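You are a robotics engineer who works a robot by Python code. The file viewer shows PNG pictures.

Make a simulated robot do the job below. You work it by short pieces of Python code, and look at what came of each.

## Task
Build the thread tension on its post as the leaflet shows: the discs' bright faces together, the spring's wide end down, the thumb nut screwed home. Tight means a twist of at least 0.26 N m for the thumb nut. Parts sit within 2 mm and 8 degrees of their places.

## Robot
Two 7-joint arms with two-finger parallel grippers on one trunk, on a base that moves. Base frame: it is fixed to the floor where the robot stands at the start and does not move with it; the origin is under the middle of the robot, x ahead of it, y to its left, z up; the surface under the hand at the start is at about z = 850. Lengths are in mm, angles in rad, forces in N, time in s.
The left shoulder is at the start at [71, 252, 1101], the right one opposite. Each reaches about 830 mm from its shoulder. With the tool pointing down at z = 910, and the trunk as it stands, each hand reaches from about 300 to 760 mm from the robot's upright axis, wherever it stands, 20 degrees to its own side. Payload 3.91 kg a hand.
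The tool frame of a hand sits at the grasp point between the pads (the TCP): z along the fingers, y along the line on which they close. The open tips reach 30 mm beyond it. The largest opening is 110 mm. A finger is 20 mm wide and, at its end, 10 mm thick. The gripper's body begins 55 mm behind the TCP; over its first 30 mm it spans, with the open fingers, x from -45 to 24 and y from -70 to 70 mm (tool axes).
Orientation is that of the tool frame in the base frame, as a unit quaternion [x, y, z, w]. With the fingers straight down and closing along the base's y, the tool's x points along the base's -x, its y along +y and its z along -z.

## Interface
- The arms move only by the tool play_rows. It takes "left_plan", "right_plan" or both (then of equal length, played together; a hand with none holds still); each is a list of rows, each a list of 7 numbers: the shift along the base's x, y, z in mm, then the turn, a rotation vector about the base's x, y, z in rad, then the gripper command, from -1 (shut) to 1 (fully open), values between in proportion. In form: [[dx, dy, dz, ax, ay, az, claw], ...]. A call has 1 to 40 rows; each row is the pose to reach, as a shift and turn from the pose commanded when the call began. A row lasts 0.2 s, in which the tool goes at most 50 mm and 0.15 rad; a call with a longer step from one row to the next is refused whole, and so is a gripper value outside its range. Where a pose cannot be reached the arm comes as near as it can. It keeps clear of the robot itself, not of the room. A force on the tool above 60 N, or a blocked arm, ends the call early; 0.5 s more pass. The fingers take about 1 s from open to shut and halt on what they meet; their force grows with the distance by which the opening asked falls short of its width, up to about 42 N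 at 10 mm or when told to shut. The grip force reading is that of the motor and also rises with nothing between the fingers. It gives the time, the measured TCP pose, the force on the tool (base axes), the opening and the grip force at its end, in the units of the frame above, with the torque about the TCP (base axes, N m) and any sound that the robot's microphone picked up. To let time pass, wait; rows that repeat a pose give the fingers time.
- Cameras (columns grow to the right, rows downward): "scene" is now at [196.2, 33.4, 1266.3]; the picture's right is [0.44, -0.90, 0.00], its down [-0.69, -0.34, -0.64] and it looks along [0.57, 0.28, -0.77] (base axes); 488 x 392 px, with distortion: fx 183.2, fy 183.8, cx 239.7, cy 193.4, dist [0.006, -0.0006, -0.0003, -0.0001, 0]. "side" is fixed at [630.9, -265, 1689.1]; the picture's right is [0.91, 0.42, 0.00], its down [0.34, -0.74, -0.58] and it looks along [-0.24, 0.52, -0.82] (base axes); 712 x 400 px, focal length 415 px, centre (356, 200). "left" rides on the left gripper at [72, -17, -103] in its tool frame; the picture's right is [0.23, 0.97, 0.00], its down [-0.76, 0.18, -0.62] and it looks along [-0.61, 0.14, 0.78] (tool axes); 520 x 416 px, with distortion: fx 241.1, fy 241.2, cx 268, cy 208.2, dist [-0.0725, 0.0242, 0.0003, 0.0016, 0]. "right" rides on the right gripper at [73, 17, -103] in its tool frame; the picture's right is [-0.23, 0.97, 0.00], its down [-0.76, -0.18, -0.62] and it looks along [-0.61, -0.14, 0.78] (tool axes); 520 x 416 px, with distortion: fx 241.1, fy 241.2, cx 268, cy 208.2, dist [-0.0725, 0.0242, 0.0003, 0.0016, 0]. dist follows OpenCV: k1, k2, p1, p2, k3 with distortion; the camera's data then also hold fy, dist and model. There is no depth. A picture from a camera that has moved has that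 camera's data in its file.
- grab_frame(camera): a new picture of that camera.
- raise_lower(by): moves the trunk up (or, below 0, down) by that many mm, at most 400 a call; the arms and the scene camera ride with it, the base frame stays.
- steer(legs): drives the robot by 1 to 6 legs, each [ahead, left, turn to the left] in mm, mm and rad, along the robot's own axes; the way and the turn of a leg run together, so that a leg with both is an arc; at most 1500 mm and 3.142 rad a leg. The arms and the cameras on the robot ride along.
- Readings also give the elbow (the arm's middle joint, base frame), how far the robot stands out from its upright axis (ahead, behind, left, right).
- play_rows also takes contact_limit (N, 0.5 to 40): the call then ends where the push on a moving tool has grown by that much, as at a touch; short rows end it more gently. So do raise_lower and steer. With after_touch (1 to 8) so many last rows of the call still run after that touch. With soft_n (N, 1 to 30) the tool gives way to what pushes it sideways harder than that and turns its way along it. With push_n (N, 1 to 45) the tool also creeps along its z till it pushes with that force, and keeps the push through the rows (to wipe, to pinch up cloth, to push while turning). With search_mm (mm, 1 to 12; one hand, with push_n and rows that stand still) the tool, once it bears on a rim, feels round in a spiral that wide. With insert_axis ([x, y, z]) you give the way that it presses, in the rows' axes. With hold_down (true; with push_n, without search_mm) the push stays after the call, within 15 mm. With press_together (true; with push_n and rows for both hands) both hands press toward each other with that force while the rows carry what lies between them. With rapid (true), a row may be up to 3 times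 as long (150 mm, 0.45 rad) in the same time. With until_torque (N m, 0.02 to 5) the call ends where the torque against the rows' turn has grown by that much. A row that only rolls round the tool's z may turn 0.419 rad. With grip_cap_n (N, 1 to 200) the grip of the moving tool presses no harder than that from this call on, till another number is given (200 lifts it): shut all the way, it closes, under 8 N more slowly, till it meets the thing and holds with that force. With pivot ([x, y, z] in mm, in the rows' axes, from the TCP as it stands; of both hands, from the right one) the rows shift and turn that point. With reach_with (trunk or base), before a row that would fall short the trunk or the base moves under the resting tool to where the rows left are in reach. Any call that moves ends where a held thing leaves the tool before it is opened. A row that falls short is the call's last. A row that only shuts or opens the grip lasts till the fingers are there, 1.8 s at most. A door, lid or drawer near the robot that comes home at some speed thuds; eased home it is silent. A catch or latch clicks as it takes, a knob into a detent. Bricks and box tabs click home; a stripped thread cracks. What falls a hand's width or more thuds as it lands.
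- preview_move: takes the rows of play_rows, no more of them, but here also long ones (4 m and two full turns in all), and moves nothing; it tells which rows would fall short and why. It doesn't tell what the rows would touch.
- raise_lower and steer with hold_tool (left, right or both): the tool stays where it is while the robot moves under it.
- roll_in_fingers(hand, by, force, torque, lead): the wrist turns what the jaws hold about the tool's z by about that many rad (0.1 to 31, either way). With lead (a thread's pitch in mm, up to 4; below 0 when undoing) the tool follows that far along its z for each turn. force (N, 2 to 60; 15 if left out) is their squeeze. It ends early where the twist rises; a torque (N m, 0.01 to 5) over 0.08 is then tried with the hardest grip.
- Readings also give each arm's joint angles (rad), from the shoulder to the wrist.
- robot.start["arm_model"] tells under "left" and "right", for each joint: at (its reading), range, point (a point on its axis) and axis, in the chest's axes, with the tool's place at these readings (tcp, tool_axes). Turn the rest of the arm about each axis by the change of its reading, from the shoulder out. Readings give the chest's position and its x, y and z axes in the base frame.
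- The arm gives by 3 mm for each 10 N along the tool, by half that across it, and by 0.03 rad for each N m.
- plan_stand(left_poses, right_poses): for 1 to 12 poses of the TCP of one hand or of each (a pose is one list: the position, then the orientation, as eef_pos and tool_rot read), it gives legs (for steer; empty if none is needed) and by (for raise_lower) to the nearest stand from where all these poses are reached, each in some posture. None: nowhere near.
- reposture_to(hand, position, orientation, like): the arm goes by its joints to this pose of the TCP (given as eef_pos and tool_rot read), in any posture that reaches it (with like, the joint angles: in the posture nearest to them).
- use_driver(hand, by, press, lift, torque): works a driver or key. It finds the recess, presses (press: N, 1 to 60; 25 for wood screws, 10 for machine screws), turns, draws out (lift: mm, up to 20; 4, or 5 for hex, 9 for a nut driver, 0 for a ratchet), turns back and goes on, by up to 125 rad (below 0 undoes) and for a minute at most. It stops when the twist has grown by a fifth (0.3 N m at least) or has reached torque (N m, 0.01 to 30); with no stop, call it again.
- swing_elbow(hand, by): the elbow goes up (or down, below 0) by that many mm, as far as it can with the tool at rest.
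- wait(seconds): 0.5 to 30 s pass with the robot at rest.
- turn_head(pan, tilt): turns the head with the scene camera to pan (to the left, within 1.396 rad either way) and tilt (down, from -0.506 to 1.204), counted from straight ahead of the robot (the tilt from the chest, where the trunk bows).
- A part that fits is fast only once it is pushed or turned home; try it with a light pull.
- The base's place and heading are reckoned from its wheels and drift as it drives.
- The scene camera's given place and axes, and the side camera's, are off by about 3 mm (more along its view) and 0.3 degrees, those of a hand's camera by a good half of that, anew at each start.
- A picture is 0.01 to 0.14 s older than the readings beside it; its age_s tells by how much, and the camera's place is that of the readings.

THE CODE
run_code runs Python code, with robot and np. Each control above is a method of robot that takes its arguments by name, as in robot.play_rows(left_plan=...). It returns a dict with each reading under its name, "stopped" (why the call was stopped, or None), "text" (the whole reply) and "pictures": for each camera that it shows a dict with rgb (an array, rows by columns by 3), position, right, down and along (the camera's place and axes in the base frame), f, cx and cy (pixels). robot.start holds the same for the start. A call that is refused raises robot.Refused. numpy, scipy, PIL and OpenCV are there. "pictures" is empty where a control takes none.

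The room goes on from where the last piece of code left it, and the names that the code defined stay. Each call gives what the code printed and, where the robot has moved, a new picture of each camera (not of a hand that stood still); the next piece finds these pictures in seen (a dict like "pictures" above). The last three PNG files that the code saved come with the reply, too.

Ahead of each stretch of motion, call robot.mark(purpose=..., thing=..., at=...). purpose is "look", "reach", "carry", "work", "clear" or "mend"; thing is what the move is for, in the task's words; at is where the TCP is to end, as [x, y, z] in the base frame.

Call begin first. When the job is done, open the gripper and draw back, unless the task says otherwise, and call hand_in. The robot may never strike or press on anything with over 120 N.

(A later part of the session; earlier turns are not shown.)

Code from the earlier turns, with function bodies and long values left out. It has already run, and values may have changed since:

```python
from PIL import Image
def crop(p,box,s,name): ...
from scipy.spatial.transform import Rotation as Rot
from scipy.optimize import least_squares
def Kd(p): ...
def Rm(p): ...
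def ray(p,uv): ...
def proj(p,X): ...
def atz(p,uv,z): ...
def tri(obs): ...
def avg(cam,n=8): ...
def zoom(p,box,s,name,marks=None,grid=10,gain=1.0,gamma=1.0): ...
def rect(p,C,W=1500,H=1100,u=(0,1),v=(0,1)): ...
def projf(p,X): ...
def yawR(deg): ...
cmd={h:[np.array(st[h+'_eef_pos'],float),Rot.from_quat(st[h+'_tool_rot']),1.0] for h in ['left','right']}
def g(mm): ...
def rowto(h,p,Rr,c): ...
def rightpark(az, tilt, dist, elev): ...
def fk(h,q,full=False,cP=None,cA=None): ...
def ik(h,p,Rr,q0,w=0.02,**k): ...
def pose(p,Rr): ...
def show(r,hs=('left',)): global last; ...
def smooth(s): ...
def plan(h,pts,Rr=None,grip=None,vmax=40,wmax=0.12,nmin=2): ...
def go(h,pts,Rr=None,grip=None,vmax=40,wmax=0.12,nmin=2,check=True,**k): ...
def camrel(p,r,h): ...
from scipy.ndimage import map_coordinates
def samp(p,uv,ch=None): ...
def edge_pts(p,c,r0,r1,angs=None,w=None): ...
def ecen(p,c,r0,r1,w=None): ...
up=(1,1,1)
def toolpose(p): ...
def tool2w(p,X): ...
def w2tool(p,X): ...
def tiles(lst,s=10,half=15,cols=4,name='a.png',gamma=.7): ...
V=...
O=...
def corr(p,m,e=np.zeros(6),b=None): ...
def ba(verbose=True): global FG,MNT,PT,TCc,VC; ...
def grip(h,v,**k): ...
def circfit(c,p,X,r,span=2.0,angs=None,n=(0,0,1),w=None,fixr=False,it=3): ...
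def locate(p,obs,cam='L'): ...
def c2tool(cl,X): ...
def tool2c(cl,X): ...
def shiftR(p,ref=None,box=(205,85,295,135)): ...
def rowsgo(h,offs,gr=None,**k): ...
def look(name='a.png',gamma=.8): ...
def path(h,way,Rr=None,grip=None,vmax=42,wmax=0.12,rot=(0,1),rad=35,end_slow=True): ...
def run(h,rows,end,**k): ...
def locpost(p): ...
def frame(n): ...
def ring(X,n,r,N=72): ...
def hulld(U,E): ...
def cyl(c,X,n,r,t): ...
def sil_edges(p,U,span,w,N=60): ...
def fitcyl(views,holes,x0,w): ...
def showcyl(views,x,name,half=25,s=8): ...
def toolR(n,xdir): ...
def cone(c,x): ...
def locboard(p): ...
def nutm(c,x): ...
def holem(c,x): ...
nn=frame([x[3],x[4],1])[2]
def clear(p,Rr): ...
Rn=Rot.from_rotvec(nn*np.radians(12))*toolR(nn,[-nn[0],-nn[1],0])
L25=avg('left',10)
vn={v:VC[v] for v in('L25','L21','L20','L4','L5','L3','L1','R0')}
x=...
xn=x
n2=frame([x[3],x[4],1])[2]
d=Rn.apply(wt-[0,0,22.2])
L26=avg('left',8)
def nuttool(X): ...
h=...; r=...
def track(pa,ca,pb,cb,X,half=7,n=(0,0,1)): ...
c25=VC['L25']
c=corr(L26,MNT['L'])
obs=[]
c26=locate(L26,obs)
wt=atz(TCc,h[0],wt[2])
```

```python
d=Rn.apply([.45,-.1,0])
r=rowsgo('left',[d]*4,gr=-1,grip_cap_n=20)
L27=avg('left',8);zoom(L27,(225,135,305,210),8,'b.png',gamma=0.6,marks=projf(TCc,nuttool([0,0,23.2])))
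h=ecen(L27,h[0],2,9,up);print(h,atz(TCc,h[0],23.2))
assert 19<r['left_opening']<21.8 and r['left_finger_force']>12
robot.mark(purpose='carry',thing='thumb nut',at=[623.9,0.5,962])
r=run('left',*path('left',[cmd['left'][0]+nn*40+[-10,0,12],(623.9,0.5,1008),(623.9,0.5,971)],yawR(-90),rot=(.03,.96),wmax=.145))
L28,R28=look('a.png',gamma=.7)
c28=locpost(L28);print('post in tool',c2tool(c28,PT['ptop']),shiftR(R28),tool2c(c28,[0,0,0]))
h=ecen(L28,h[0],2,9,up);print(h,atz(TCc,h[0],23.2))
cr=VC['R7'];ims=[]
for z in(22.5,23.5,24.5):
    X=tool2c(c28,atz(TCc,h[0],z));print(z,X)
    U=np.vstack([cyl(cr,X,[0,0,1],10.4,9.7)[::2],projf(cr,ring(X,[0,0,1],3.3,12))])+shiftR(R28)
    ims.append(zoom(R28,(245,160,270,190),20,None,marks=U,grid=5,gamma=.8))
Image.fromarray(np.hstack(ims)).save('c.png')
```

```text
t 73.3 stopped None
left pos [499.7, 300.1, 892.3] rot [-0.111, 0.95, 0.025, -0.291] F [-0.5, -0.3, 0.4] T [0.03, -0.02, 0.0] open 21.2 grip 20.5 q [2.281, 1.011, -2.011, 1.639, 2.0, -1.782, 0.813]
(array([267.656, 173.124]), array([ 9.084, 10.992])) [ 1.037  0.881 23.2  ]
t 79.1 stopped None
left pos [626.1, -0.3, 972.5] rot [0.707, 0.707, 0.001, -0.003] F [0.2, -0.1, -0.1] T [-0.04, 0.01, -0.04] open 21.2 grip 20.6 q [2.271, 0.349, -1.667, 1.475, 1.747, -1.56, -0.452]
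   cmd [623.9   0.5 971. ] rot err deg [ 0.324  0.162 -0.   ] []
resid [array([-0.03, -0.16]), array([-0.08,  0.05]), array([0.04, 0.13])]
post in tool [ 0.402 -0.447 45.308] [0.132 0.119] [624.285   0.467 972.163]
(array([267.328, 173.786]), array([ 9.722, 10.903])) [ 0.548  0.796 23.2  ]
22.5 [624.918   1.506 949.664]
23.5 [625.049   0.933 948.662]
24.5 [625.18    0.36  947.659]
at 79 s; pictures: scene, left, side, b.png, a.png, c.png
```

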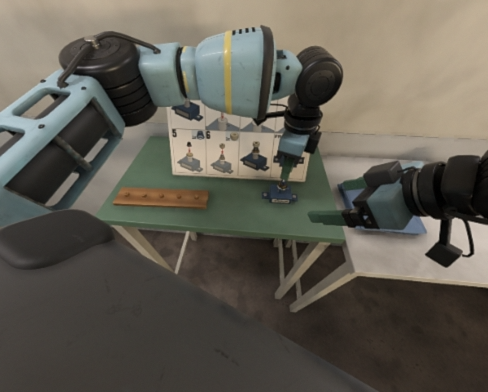

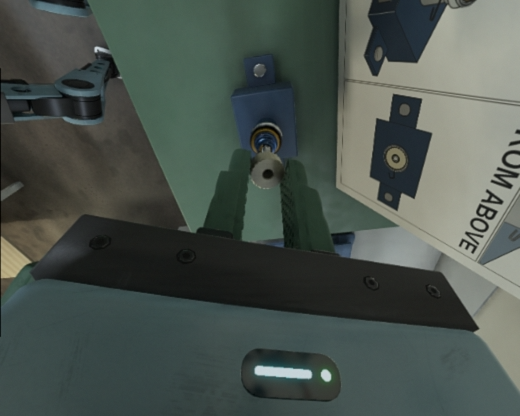

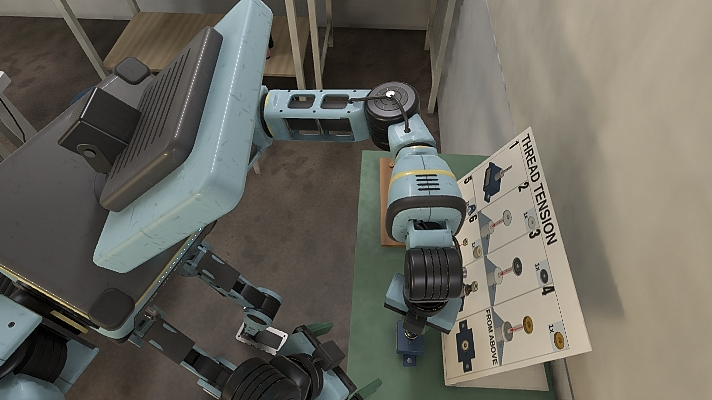

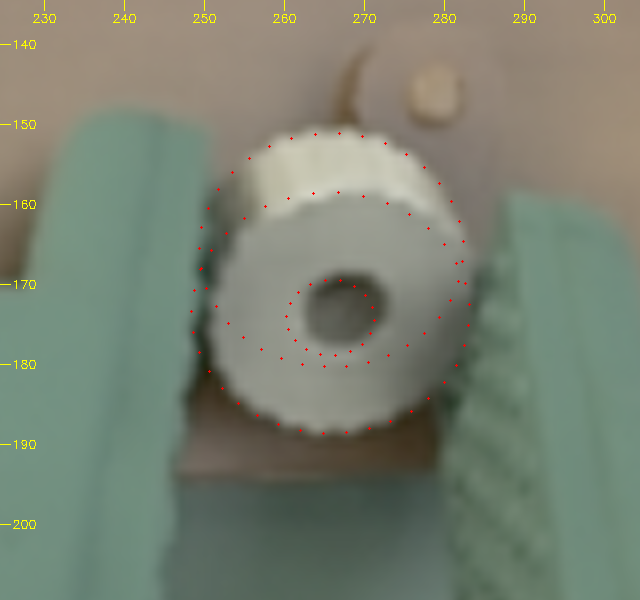

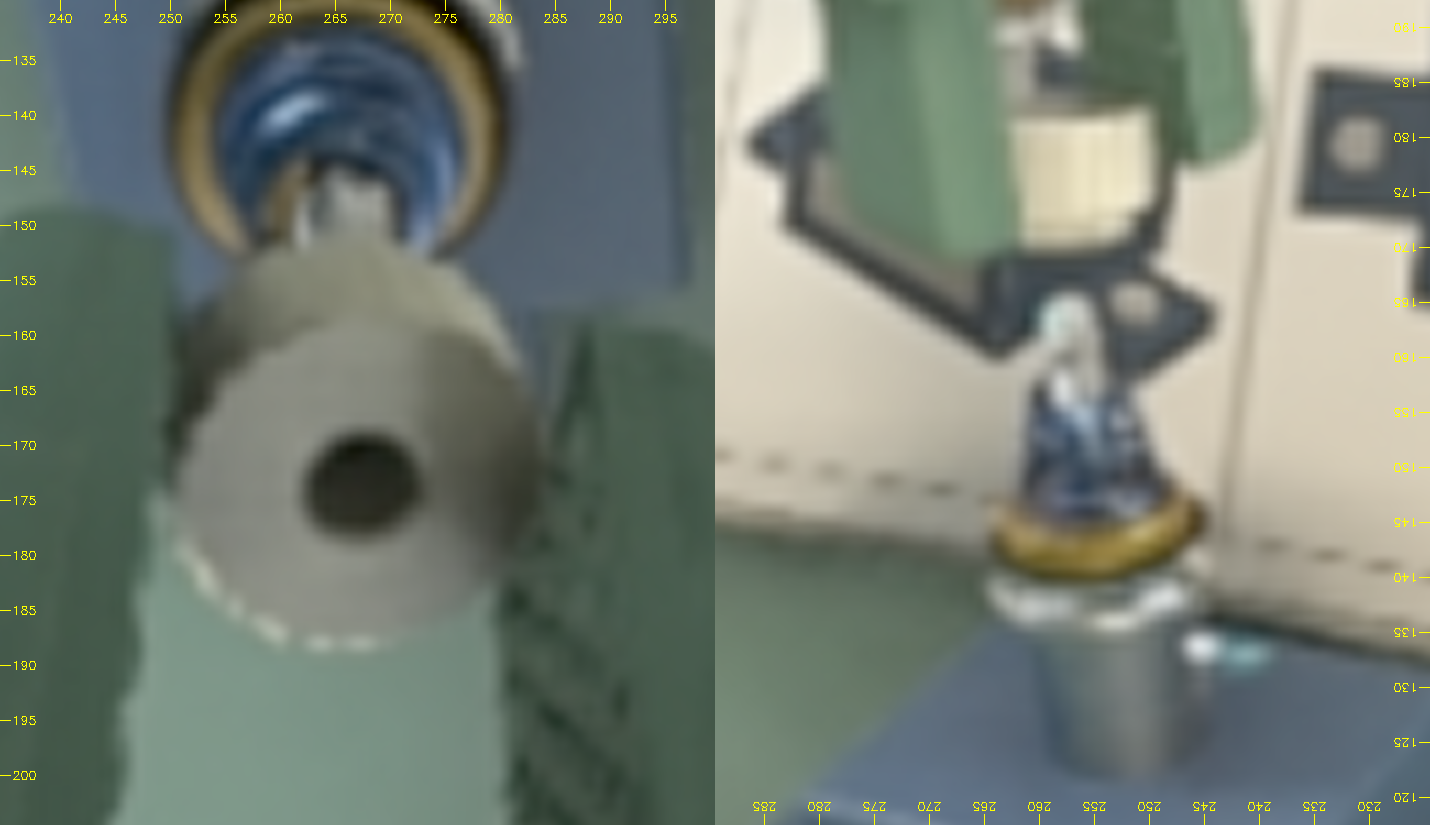

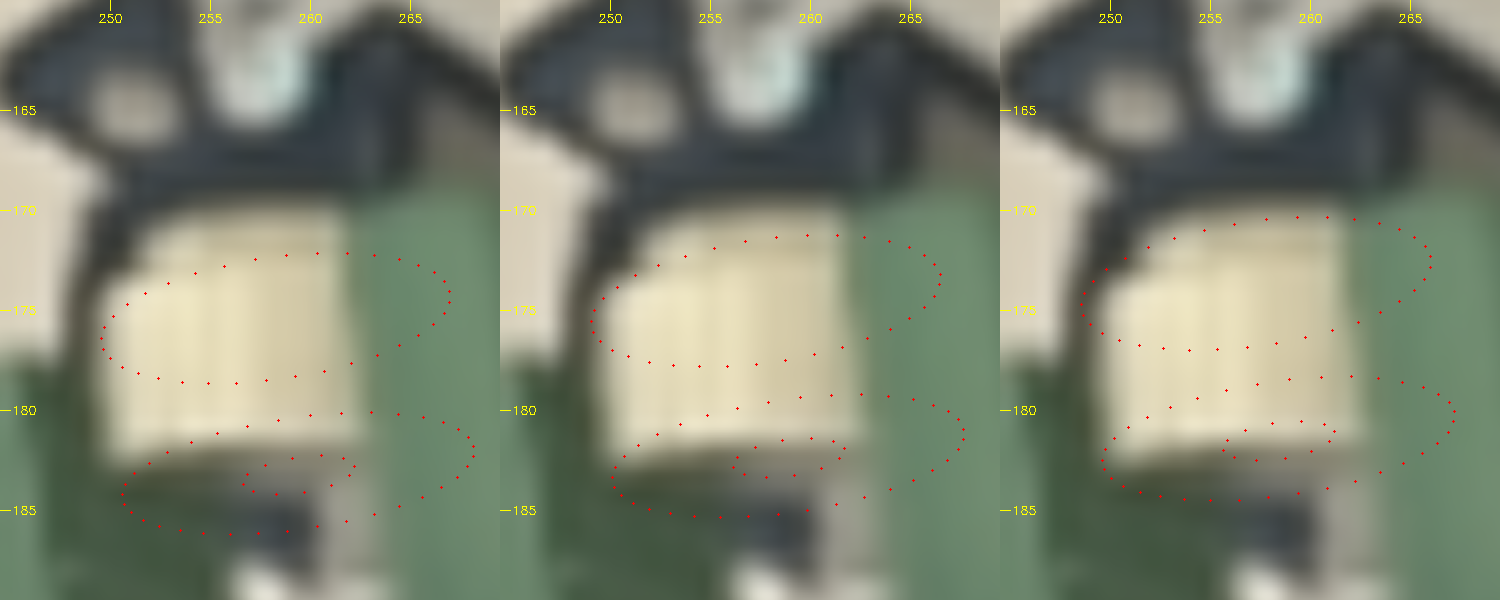

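```python
L28=avg('left',24);R28=avg('right',24);sh=shiftR(R28)
i1=zoom(L28,(243,145,290,195),18,None,grid=5,gain=1.4)
i2=zoom(R28,(245,163,270,188),36,None,grid=2,gain=1.0)
Image.fromarray(np.hstack([i1,i2])).save('a.png')
def nutT(x,k):
    n=frame([x[3],x[4],1])[2];return {'top':ring(x[:3],n,10.3),'bot':ring(x[:3]+n*9.6,n,10.4),'hole':ring(x[:3],n,3.28)}[k]
def fitheld(p,z,w):
    x=np.r_[.5,.8,z,0,0]
    for span in(2.5,2,1.5):
        U=projf(TCc,np.vstack([nutT(x,'top'),nutT(x,'bot')]));E=sil_edges(p,U,span,w,N=90);E=E[(E[:,0]>253)&(E[:,0]<280)]
        H=sil_edges(p,projf(TCc,nutT(x,'hole')),span,(-1,-1,-1),N=36)
        s=least_squares(lambda x:np.r_[hulld(projf(TCc,np.vstack([nutT(x,'top'),nutT(x,'bot')])),E),hulld(projf(TCc,nutT(x,'hole')),H),(x[2]-z)*30],x,loss='soft_l1',f_scale=.3);x=s.x
    print(x,np.degrees(x[3:]),np.median(np.abs(s.fun)));return x
x26=fitheld(L26,23.2,(-.5,1,1));x27=fitheld(L27,23.2,(-.5,1,1))
Image.fromarray(np.hstack([zoom(p,(243,145,290,195),11,None,gamma=.7,marks=projf(TCc,np.vstack([nutT(x,k)[::2] for k in('top','bot','hole')]))) for p,x in((L26,x26),(L27,x27),(L28,x27))])).save('b.png')
```

```text
[ 0.458 -0.135 23.201  0.004  0.015] [0.221 0.847] 0.14542735923814298
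[ 0.919  0.935 23.201 -0.106 -0.184] [ -6.082 -10.525] 0.16232667143486879
at 79 s; pictures: a.png, b.png
```

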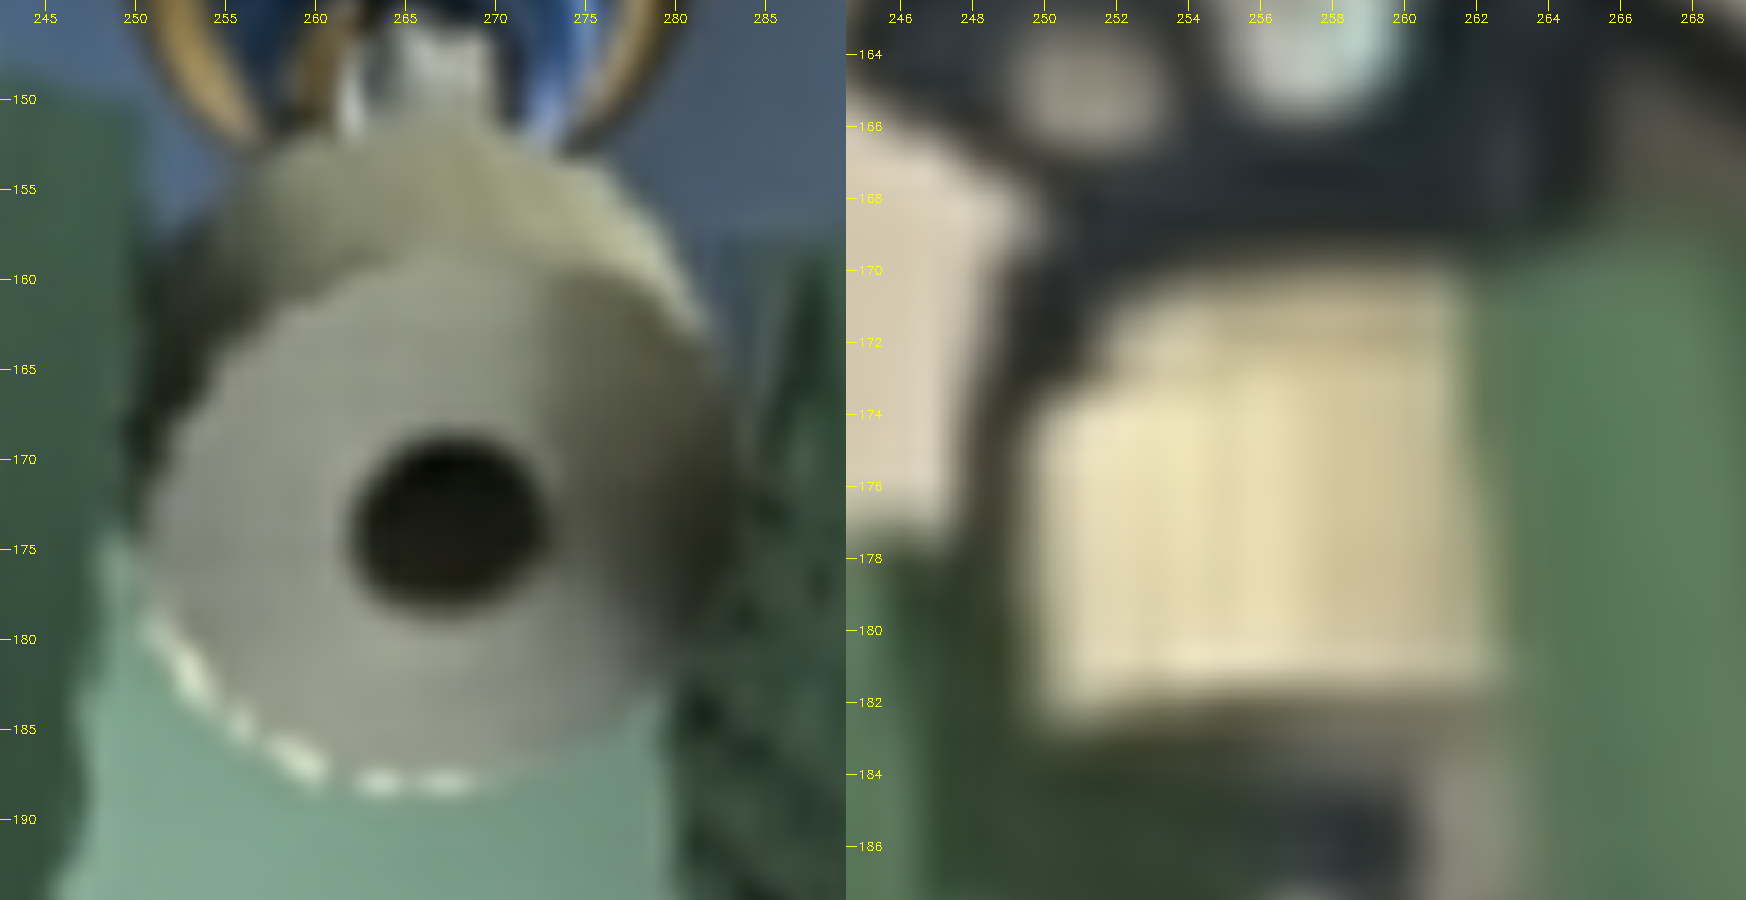

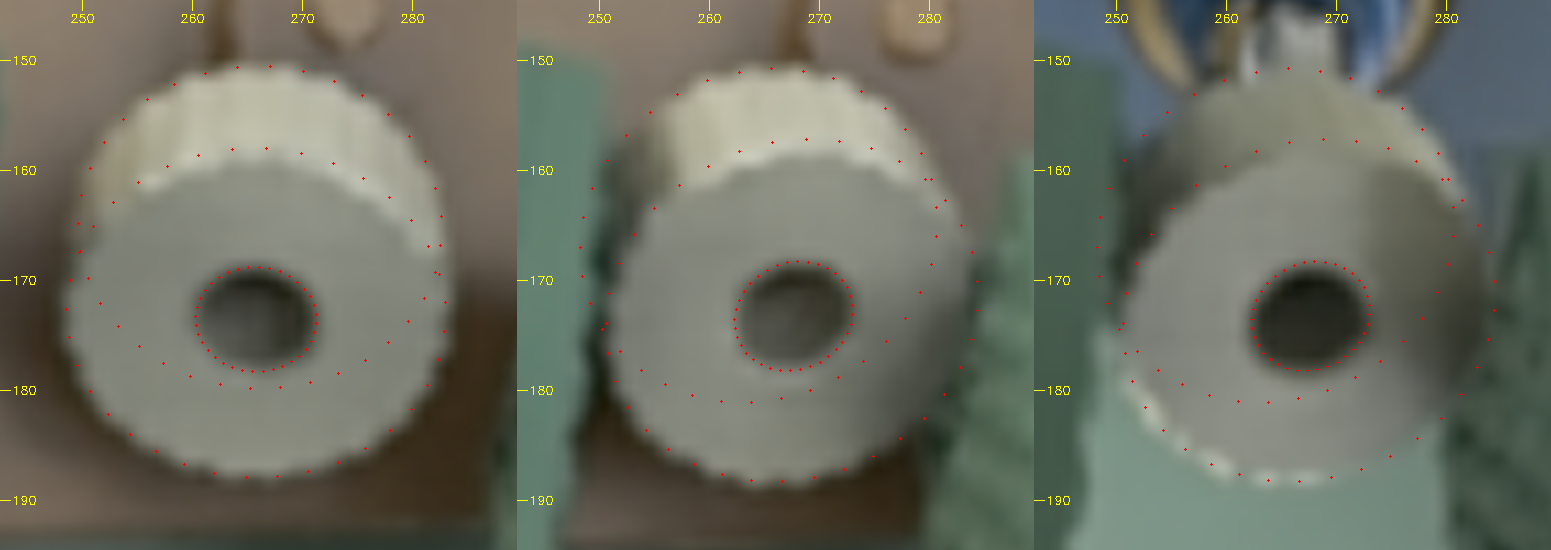

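```python
def curve(X,n,r_,dep,angs):
    a,b,n=frame(n);t=np.radians(angs);return np.array(X)-n*dep+r_*(np.cos(t)[:,None]*a+np.sin(t)[:,None]*b)
def edgesearch(p,U,span,w=None):
    T=np.gradient(U,axis=0);N=np.stack([T[:,1],-T[:,0]],1);N/=np.linalg.norm(N,axis=1)[:,None]
    rr=np.arange(-span,span,.04);v=samp(p,U[:,None]+N[:,None]*rr[None,:,None]);gr=np.gradient(v,axis=1)
    s=np.linalg.norm(gr,axis=2) if w is None else np.abs(gr@np.array(w,float))
    return U+N*rr[s.argmax(1)][:,None],N
def fitnut(Lp,cl,Rp,x0,name='a.png',angL=0):
    cr=VC['R7'];sh=shiftR(Rp)
    def curves(x):
        X=x[:3];n=[x[3],x[4],1];Rb,rf,rh,Tb,rhub,Th=x[5:11];A=np.arange
        nv=frame(n)[2];side=np.cross(X-cr['position'],nv);side/=np.linalg.norm(side)
        out=[(0,projf(cl,curve(X,n,rh,0,A(0,360,12)))),
             (0,projf(cl,curve(X,n,rf,0,A(45,175,5)))),
             (0,projf(cl,curve(X,n,Rb-.2,.2,A(185,320,5)))),
             (0,projf(cl,curve(X,n,Rb,Tb,A(25,65,4)))),(0,projf(cl,curve(X,n,Rb,Tb,A(105,150,4)))),
             (1,projf(cr,curve(X,n,Rb-.3,.1,A(225,310,5)))+sh),
             (1,projf(cr,curve(X,n,rhub,Th,A(225,315,6)))+sh),
             (1,projf(cr,X+side*Rb-nv*A(1.5,8.5,.7)[:,None])+sh)]
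        return out
    x=np.array(x0,float)
    for span in(1.6,1.3,1.0,.9):
        E=[edgesearch((Lp,Rp)[i],U,span) for i,U in curves(x)]
        def f(x): return np.concatenate([((U-e)*N).sum(1) for (i,U),(e,N) in zip(curves(x),E)]+[(x[5:11]-[10.4,9.65,3.15,9.5,8,13.5])/[.05,.05,.1,.07,.2,.2]*.2])
        s=least_squares(f,x,loss='soft_l1',f_scale=.2,x_scale='jac');x=s.x
    sd=np.sqrt(np.diag(np.linalg.inv(s.jac.T@s.jac)))*.25
    n=frame([x[3],x[4],1])[2];print(x,'\n sd',sd,'\n tilt deg',np.degrees(np.arctan(x[3:5])),'bottom',x[:3]-n*x[10],'med',np.median(np.abs(s.fun)))
    cv=curves(x);UL=np.vstack([U for i,U in cv if i==0]);UR=np.vstack([U for i,U in cv if i==1]);u,v=UR.mean(0).round().astype(int)
    Image.fromarray(np.hstack([zoom(Lp,(243,145,290,195),15,None,grid=5,gain=1.3,marks=UL),zoom(Rp,(u-12,v-13,u+13,v+12),30,None,grid=5,marks=UR)])).save(name)
    return x,n
c28=locpost(L28);X=tool2c(c28,[.55,.8,23.2])
x28,n28=fitnut(L28,c28,R28,np.r_[X,.17,.08,10.4,9.65,3.15,9.5,8,13.3])
print(c2tool(c28,x28[:3]),PT['ptop'],PT['pbase'])
# calibration of the top face radius on the square nut
print(circfit(TCc,L26,x26[:3],9.7,span=1,angs=np.arange(-50,51,5))[:3], circfit(TCc,L26,x26[:3],3.2,span=1)[:3])
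```

```text
resid [array([-0.03, -0.17]), array([-0.09,  0.06]), array([0.05, 0.12])]
[625.093   1.204 949.173   0.175   0.081  10.666   9.934   3.301   9.499   8.003  13.531] 
 sd [0.036 0.049 0.09  0.009 0.008 0.038 0.071 0.035 0.084 0.224 0.12 ] 
 tilt deg [9.942 4.615] bottom [622.765   0.131 935.887] med 0.10186849833871697
[ 0.653  0.874 22.984] [623.699   1.045 926.858] [623.541   1.304 894.392]
(array([ 0.588, -0.201, 23.201]), np.float64(9.379728551958829), np.float64(0.06634128197986122)) (array([ 0.509, -0.155, 23.201]), np.float64(3.2509768370424057), np.float64(0.05289751394008313))
at 79 s; pictures: a.png
```

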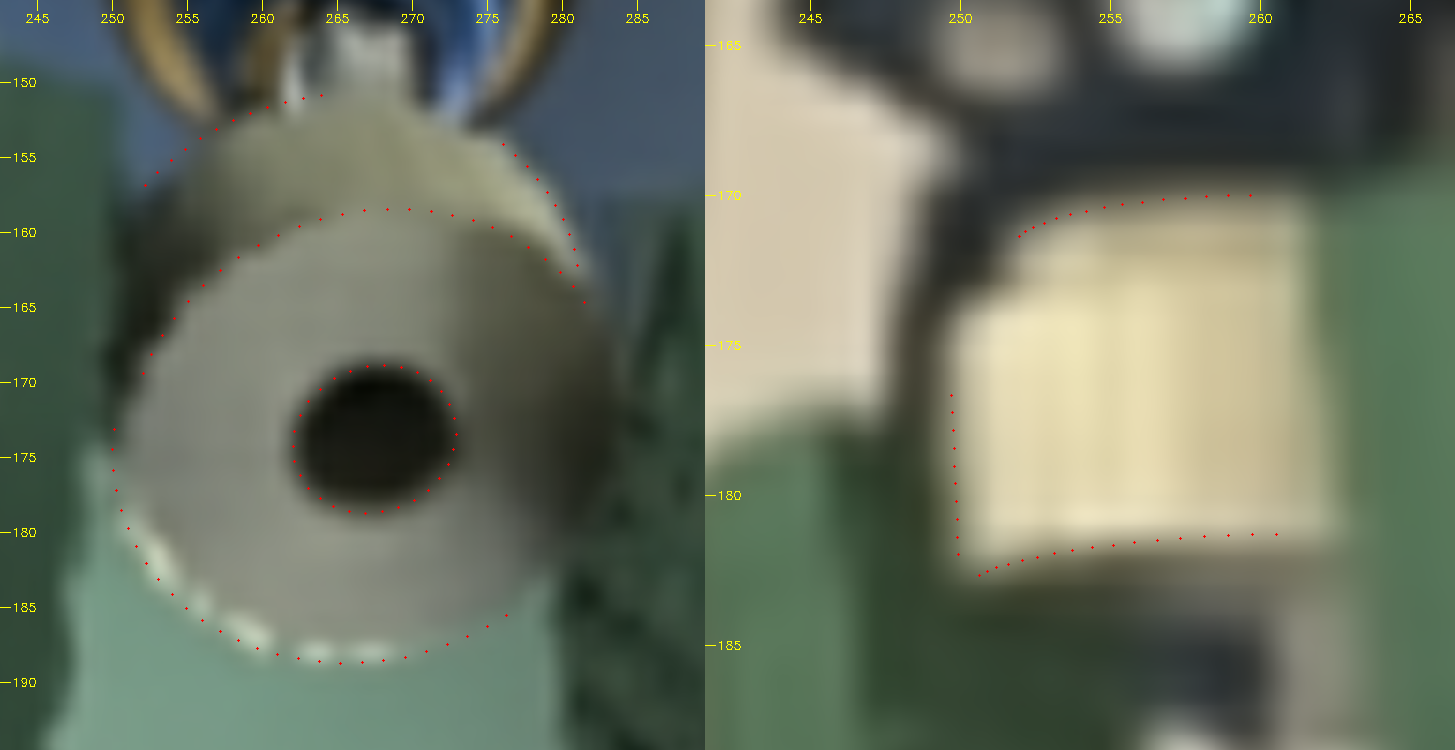

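```python
def align(n):
    v=np.cross(n,[0,0,1]);return Rot.from_rotvec(v/np.linalg.norm(v)*np.arcsin(np.linalg.norm(v)))
AX=np.array([623.66,1.1]);ZT=PT['ptop'][2]
dR=align(n28);B=x28[:3]-n28*x28[10];t=tool2c(c28,[0,0,0]);Bt=np.r_[AX,ZT+4]
d=(Bt+dR.apply(t-B))-t;print(d)
robot.mark(purpose='carry',thing='thumb nut',at=list(map(float,cmd['left'][0]+d-[0,0,6])))
r=go('left',[cmd['left'][0]+d],dR*cmd['left'][1],wmax=.07)
L29=avg('left',20);R29=avg('right',20);c29=locpost(L29)
X=tool2c(c29,c2tool(c28,x28[:3]));Bn=tool2c(c29,c2tool(c28,B));print('predicted',X,Bn)
x29,n29=fitnut(L29,c29,R29,np.r_[X,0,0,x28[5:]])
Image.fromarray(zoom(R29,(230,135,285,190),16,None,grid=5,marks=projf(VC['R7'],[np.r_[AX,z] for z in range(900,950,2)])+shiftR(R29))[::-1,::-1]).save('b.png')
```

```text
[-5.372 -1.917 -5.398]
t 80.3 stopped None
left pos [619.3, -1.9, 966.0] rot [0.703, 0.705, 0.087, 0.034] F [0.1, -0.3, -0.9] T [0.01, -0.04, 0.0] open 21.2 grip 20.3 q [2.304, 0.356, -1.723, 1.623, 1.588, -1.508, -0.311]
   cmd [618.528  -1.417 965.602] rot err deg [-0.281  0.096  0.142]
resid [array([ 0.02, -0.12]), array([0.01, 0.05]), array([-0.02,  0.06])]
predicted [622.805   1.654 944.942] [622.803   1.59  931.411]
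[622.786   1.755 944.914   0.024   0.009  10.694   9.965   3.225   9.687   8.083  13.304] 
 sd [0.05  0.056 0.111 0.011 0.01  0.047 0.076 0.047 0.275 0.248 0.187] 
 tilt deg [1.385 0.514] bottom [622.464   1.636 931.614] med 0.19554488176361318
at 80 s; pictures: scene, left, side, a.png, b.png
```

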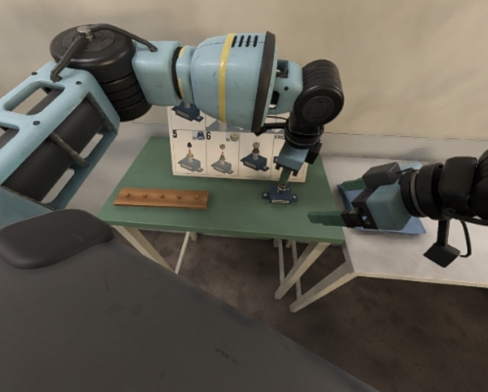

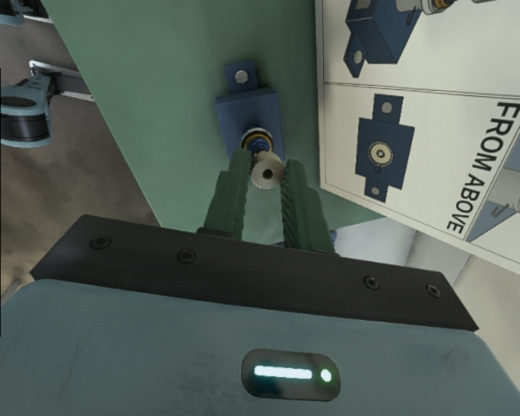

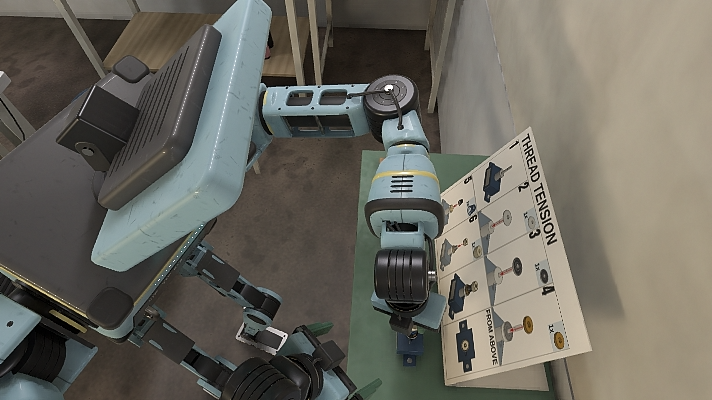

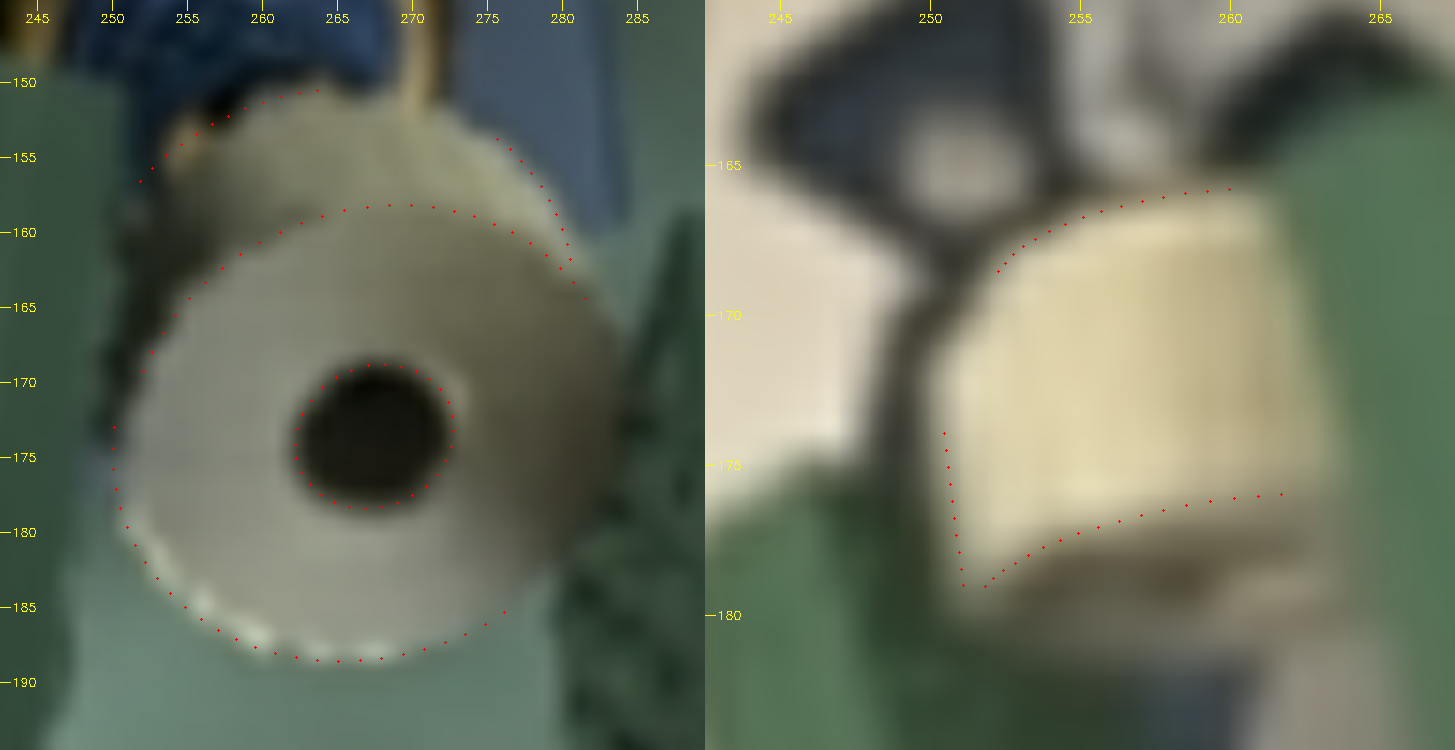

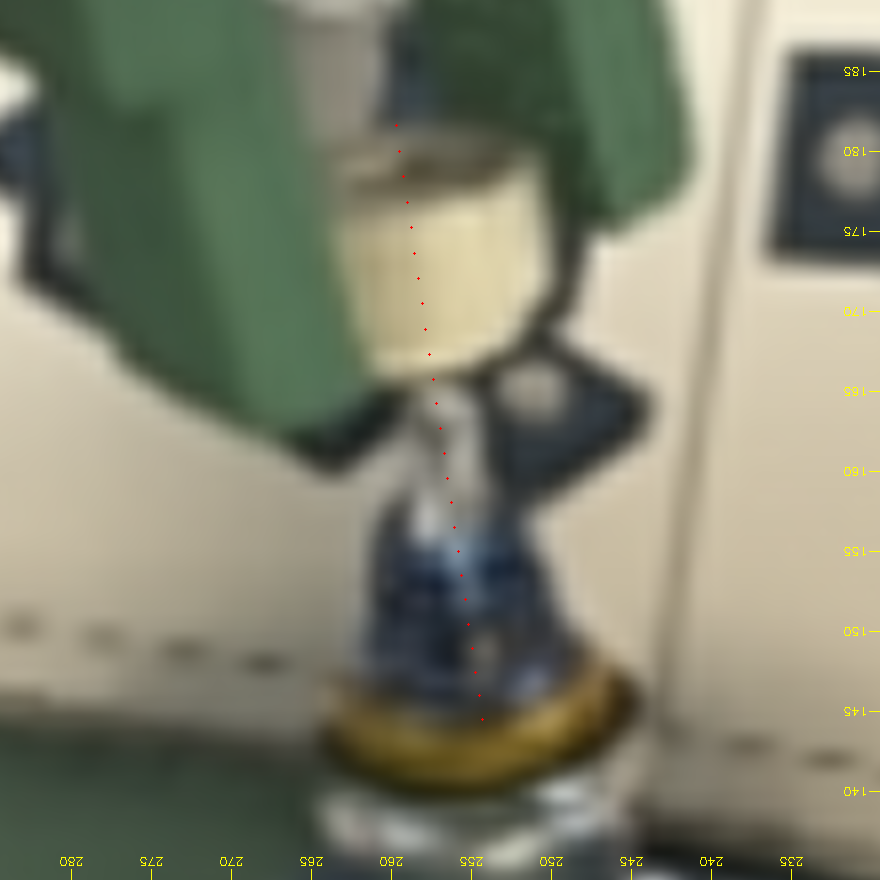

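```python
NB=c2tool(c29,[622.62,1.62,931.5]);NT=c2tool(c29,[622.79,1.7,944.92])
r=rowsgo('left',[(1.1,-.5,-z) for z in (.7,2,3.2,4.2,5.2,6.2,7.2,8.2,9.2,10.2,11.2)],contact_limit=4)
L30=avg('left',12);R30=avg('right',12);c30=locpost(L30)
X=tool2c(c30,NT);print('predicted',X,tool2c(c30,NB))
x30,n30=fitnut(L30,c30,R30,np.r_[X,0,0,x28[5:]])
def sideview(Rp,name='b.png'): Image.fromarray(zoom(Rp,(230,130,285,185),16,None,grid=5,marks=projf(VC['R7'],[np.r_[AX,z] for z in range(900,950,5)])+shiftR(Rp))[::-1,::-1]).save(name)
sideview(R30)
```

```text
t: 83.2
left_eef_pos: [619.7, -1.9, 957.0]
left_tool_rot: [0.703, 0.705, 0.087, 0.03]
left_wrist_force: [-3.1, 0.2, 1.0]
left_wrist_torque: [-0.04, 0.09, 0.0]
left_opening: 21.1
left_finger_force: 20.2
left_joint angles: [2.285, 0.353, -1.73, 1.616, 1.576, -1.499, -0.314]
left_elbow: [460.9, 264.0, 1166.2]
right_eef_pos: [540.8, -120.2, 1005.4]
right_tool_rot: [-0.512, 0.789, 0.186, 0.286]
right_wrist_force: [-0.5, 0.0, 0.6]
right_wrist_torque: [-0.04, -0.05, -0.03]
right_opening: 110.1
right_finger_force: 0.1
right_joint angles: [1.995, 0.719, -1.326, 2.133, -1.712, 1.093, -2.852]
right_elbow: [411.9, -523.6, 1091.4]
left joints allow a turn about the tool's z of: [2.618, -3.316]
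trunk travel left (down, up): [-371.0, 143.0]
robot x, y, heading: [74.4, -74.3, -0.007]
stands out: [591.0, 301.0, 405.0, 519.0]
chest position: [126.4, -75.5, 1115.9]
chest axes: [[0.8725, -0.0014, -0.4887], [0.0017, 1.0, 0.0001], [0.4887, -0.0009, 0.8725]]
head pan, tilt: [0.452, 0.881]
stopped in row 11 (left hand): the force on the tool changed by as much as was asked; the commanded pose now lies on the row's line, as far along as the tool got
t 83.2 stopped stopped in row 11 (left hand): the force on the tool changed by as much as was asked; the commanded pose now lies on the row's line, as far along as the tool got
left pos [619.7, -1.9, 957.0] rot [0.703, 0.705, 0.087, 0.03] F [-3.1, 0.2, 1.0] T [-0.04, 0.09, 0.0] open 21.1 grip 20.2 q [2.285, 0.353, -1.73, 1.616, 1.576, -1.499, -0.314]
resid [array([-0.01, -0.08]), array([ 0.03, -0.03]), array([-0.02,  0.1 ])]
predicted [623.533   1.367 934.357] [623.268   1.301 920.939]
[623.38    1.399 934.466  -0.019   0.005  10.559  10.023   3.305   9.492   8.014  13.473] 
 sd [0.045 0.046 0.099 0.009 0.009 0.036 0.077 0.046 0.085 0.203 0.158] 
 tilt deg [-1.109  0.278] bottom [623.64    1.334 920.996] med 0.16546061517808686
at 83 s; pictures: scene, left, side, a.png, b.png
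```

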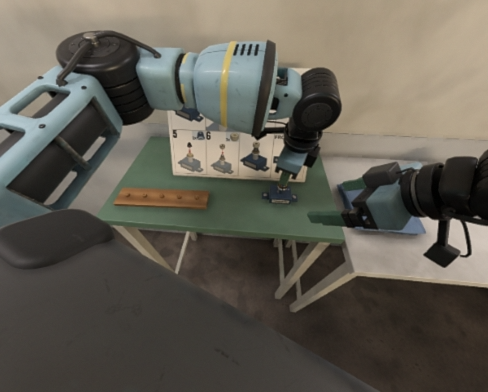

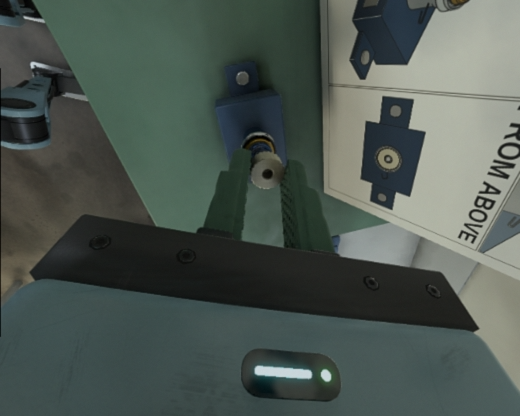

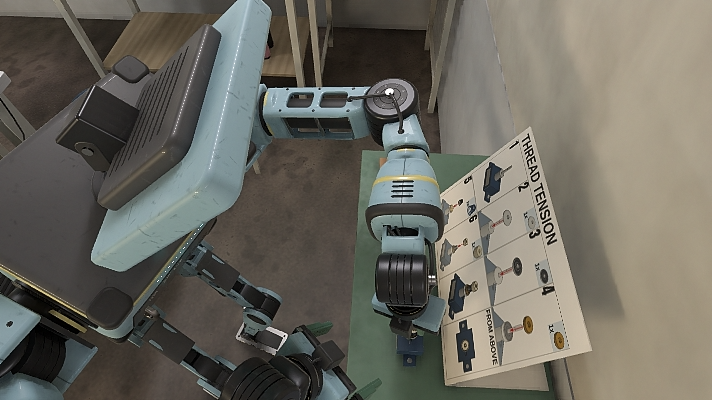

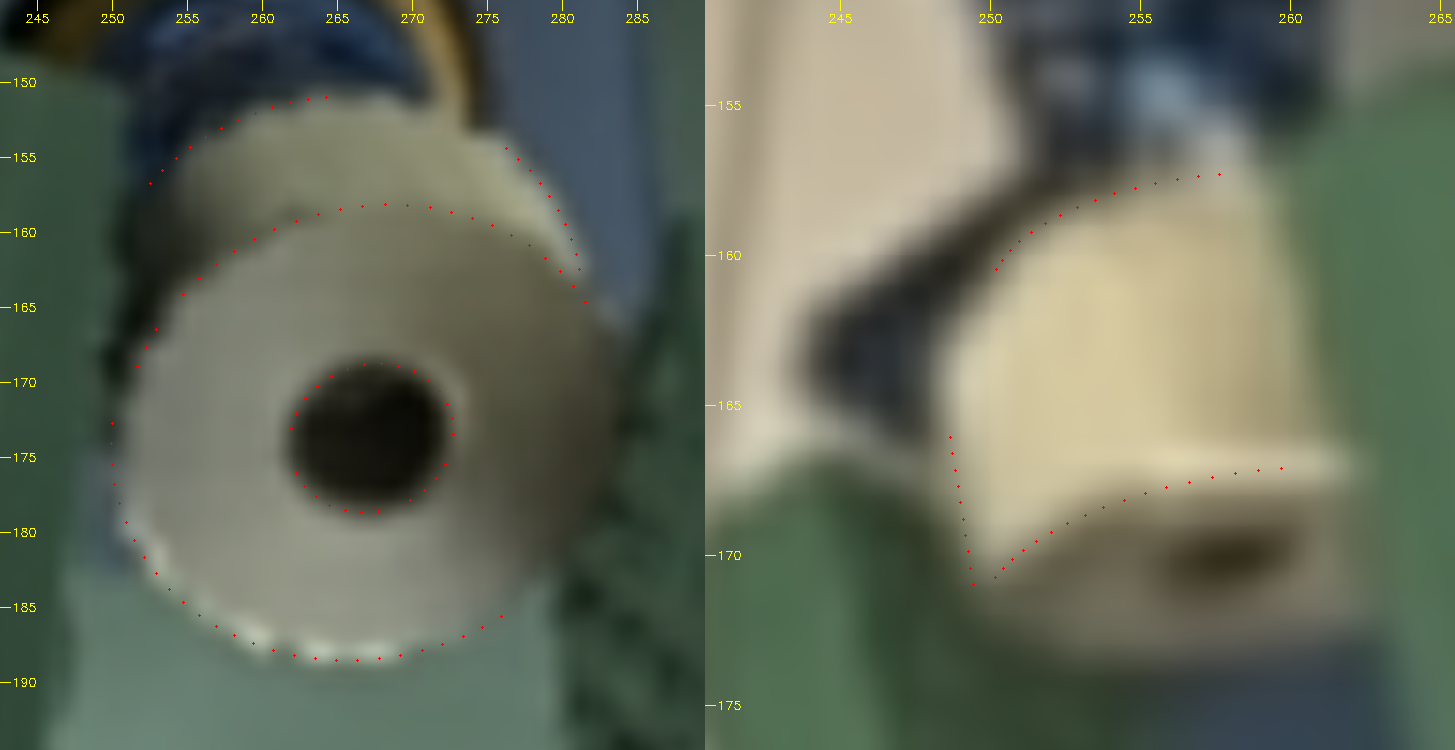

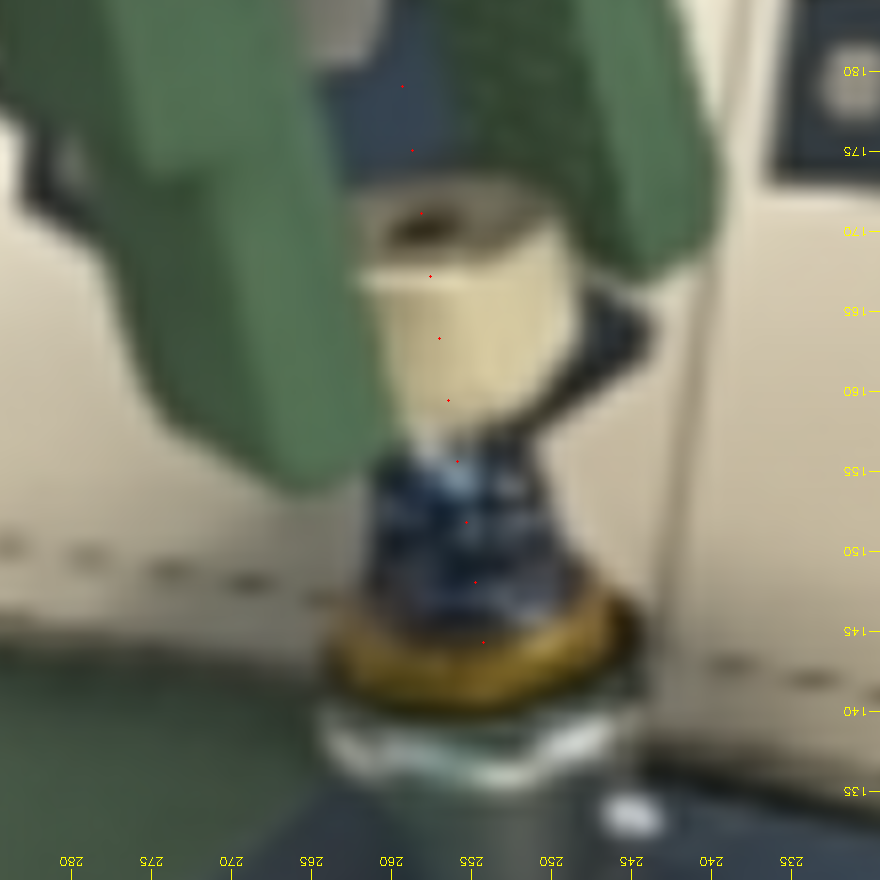

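```python
t=tool2c(c30,[0,0,0]);print(t,cmd['left'][0])
cmd['left'][0][2]=t[2]-1.2
robot.mark(purpose='reach',thing='thumb nut',at=[623.7,1.1,955])
r=grip('left',g(30))
r=go('left',[(623.7,1.0,953.8)],yawR(-90),wmax=.08)
L31=avg('left',12);R31=avg('right',12);c31=locpost(L31)
print('tcp',tool2c(c31,[0,0,0]),'post in tool',c2tool(c31,np.r_[AX,930]))
x31,n31=fitnut(L31,c31,R31,np.r_[AX,934,0,0,x28[5:]]);sideview(R31)
```

```text
[618.967  -1.15  956.793] [619.628  -1.917 957.   ]
t 83.7 stopped None
left pos [620.6, -1.7, 956.3] rot [0.703, 0.705, 0.09, 0.031] F [-0.6, 1.0, -0.5] T [0.01, 0.03, -0.01] open 30.0 grip 0.0 q [2.285, 0.349, -1.731, 1.616, 1.569, -1.499, -0.309]
t 84.9 stopped None
left pos [624.7, -0.1, 954.7] rot [0.707, 0.707, -0.001, 0.0] F [-0.3, 0.2, -0.3] T [-0.03, 0.01, 0.01] open 30.0 grip 0.1 q [2.231, 0.356, -1.672, 1.485, 1.714, -1.536, -0.45]
   cmd [623.7   1.  953.8] rot err deg [-0.081  0.081 -0.   ]
resid [array([-0.04, -0.1 ]), array([ 0.05, -0.02]), array([-0.05,  0.15])]
tcp [624.021   1.477 954.446] post in tool [-0.448 -0.306 24.446]
[623.576   1.353 934.145  -0.006   0.015  10.517   9.694   3.251   9.518   7.681  13.466] 
 sd [0.035 0.054 0.105 0.008 0.009 0.036 0.063 0.042 0.09  0.328 0.185] 
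 tilt deg [-0.334  0.85 ] bottom [623.655   1.153 920.681] med 0.1529194724922492
at 85 s; pictures: scene, left, side, a.png, b.png
```

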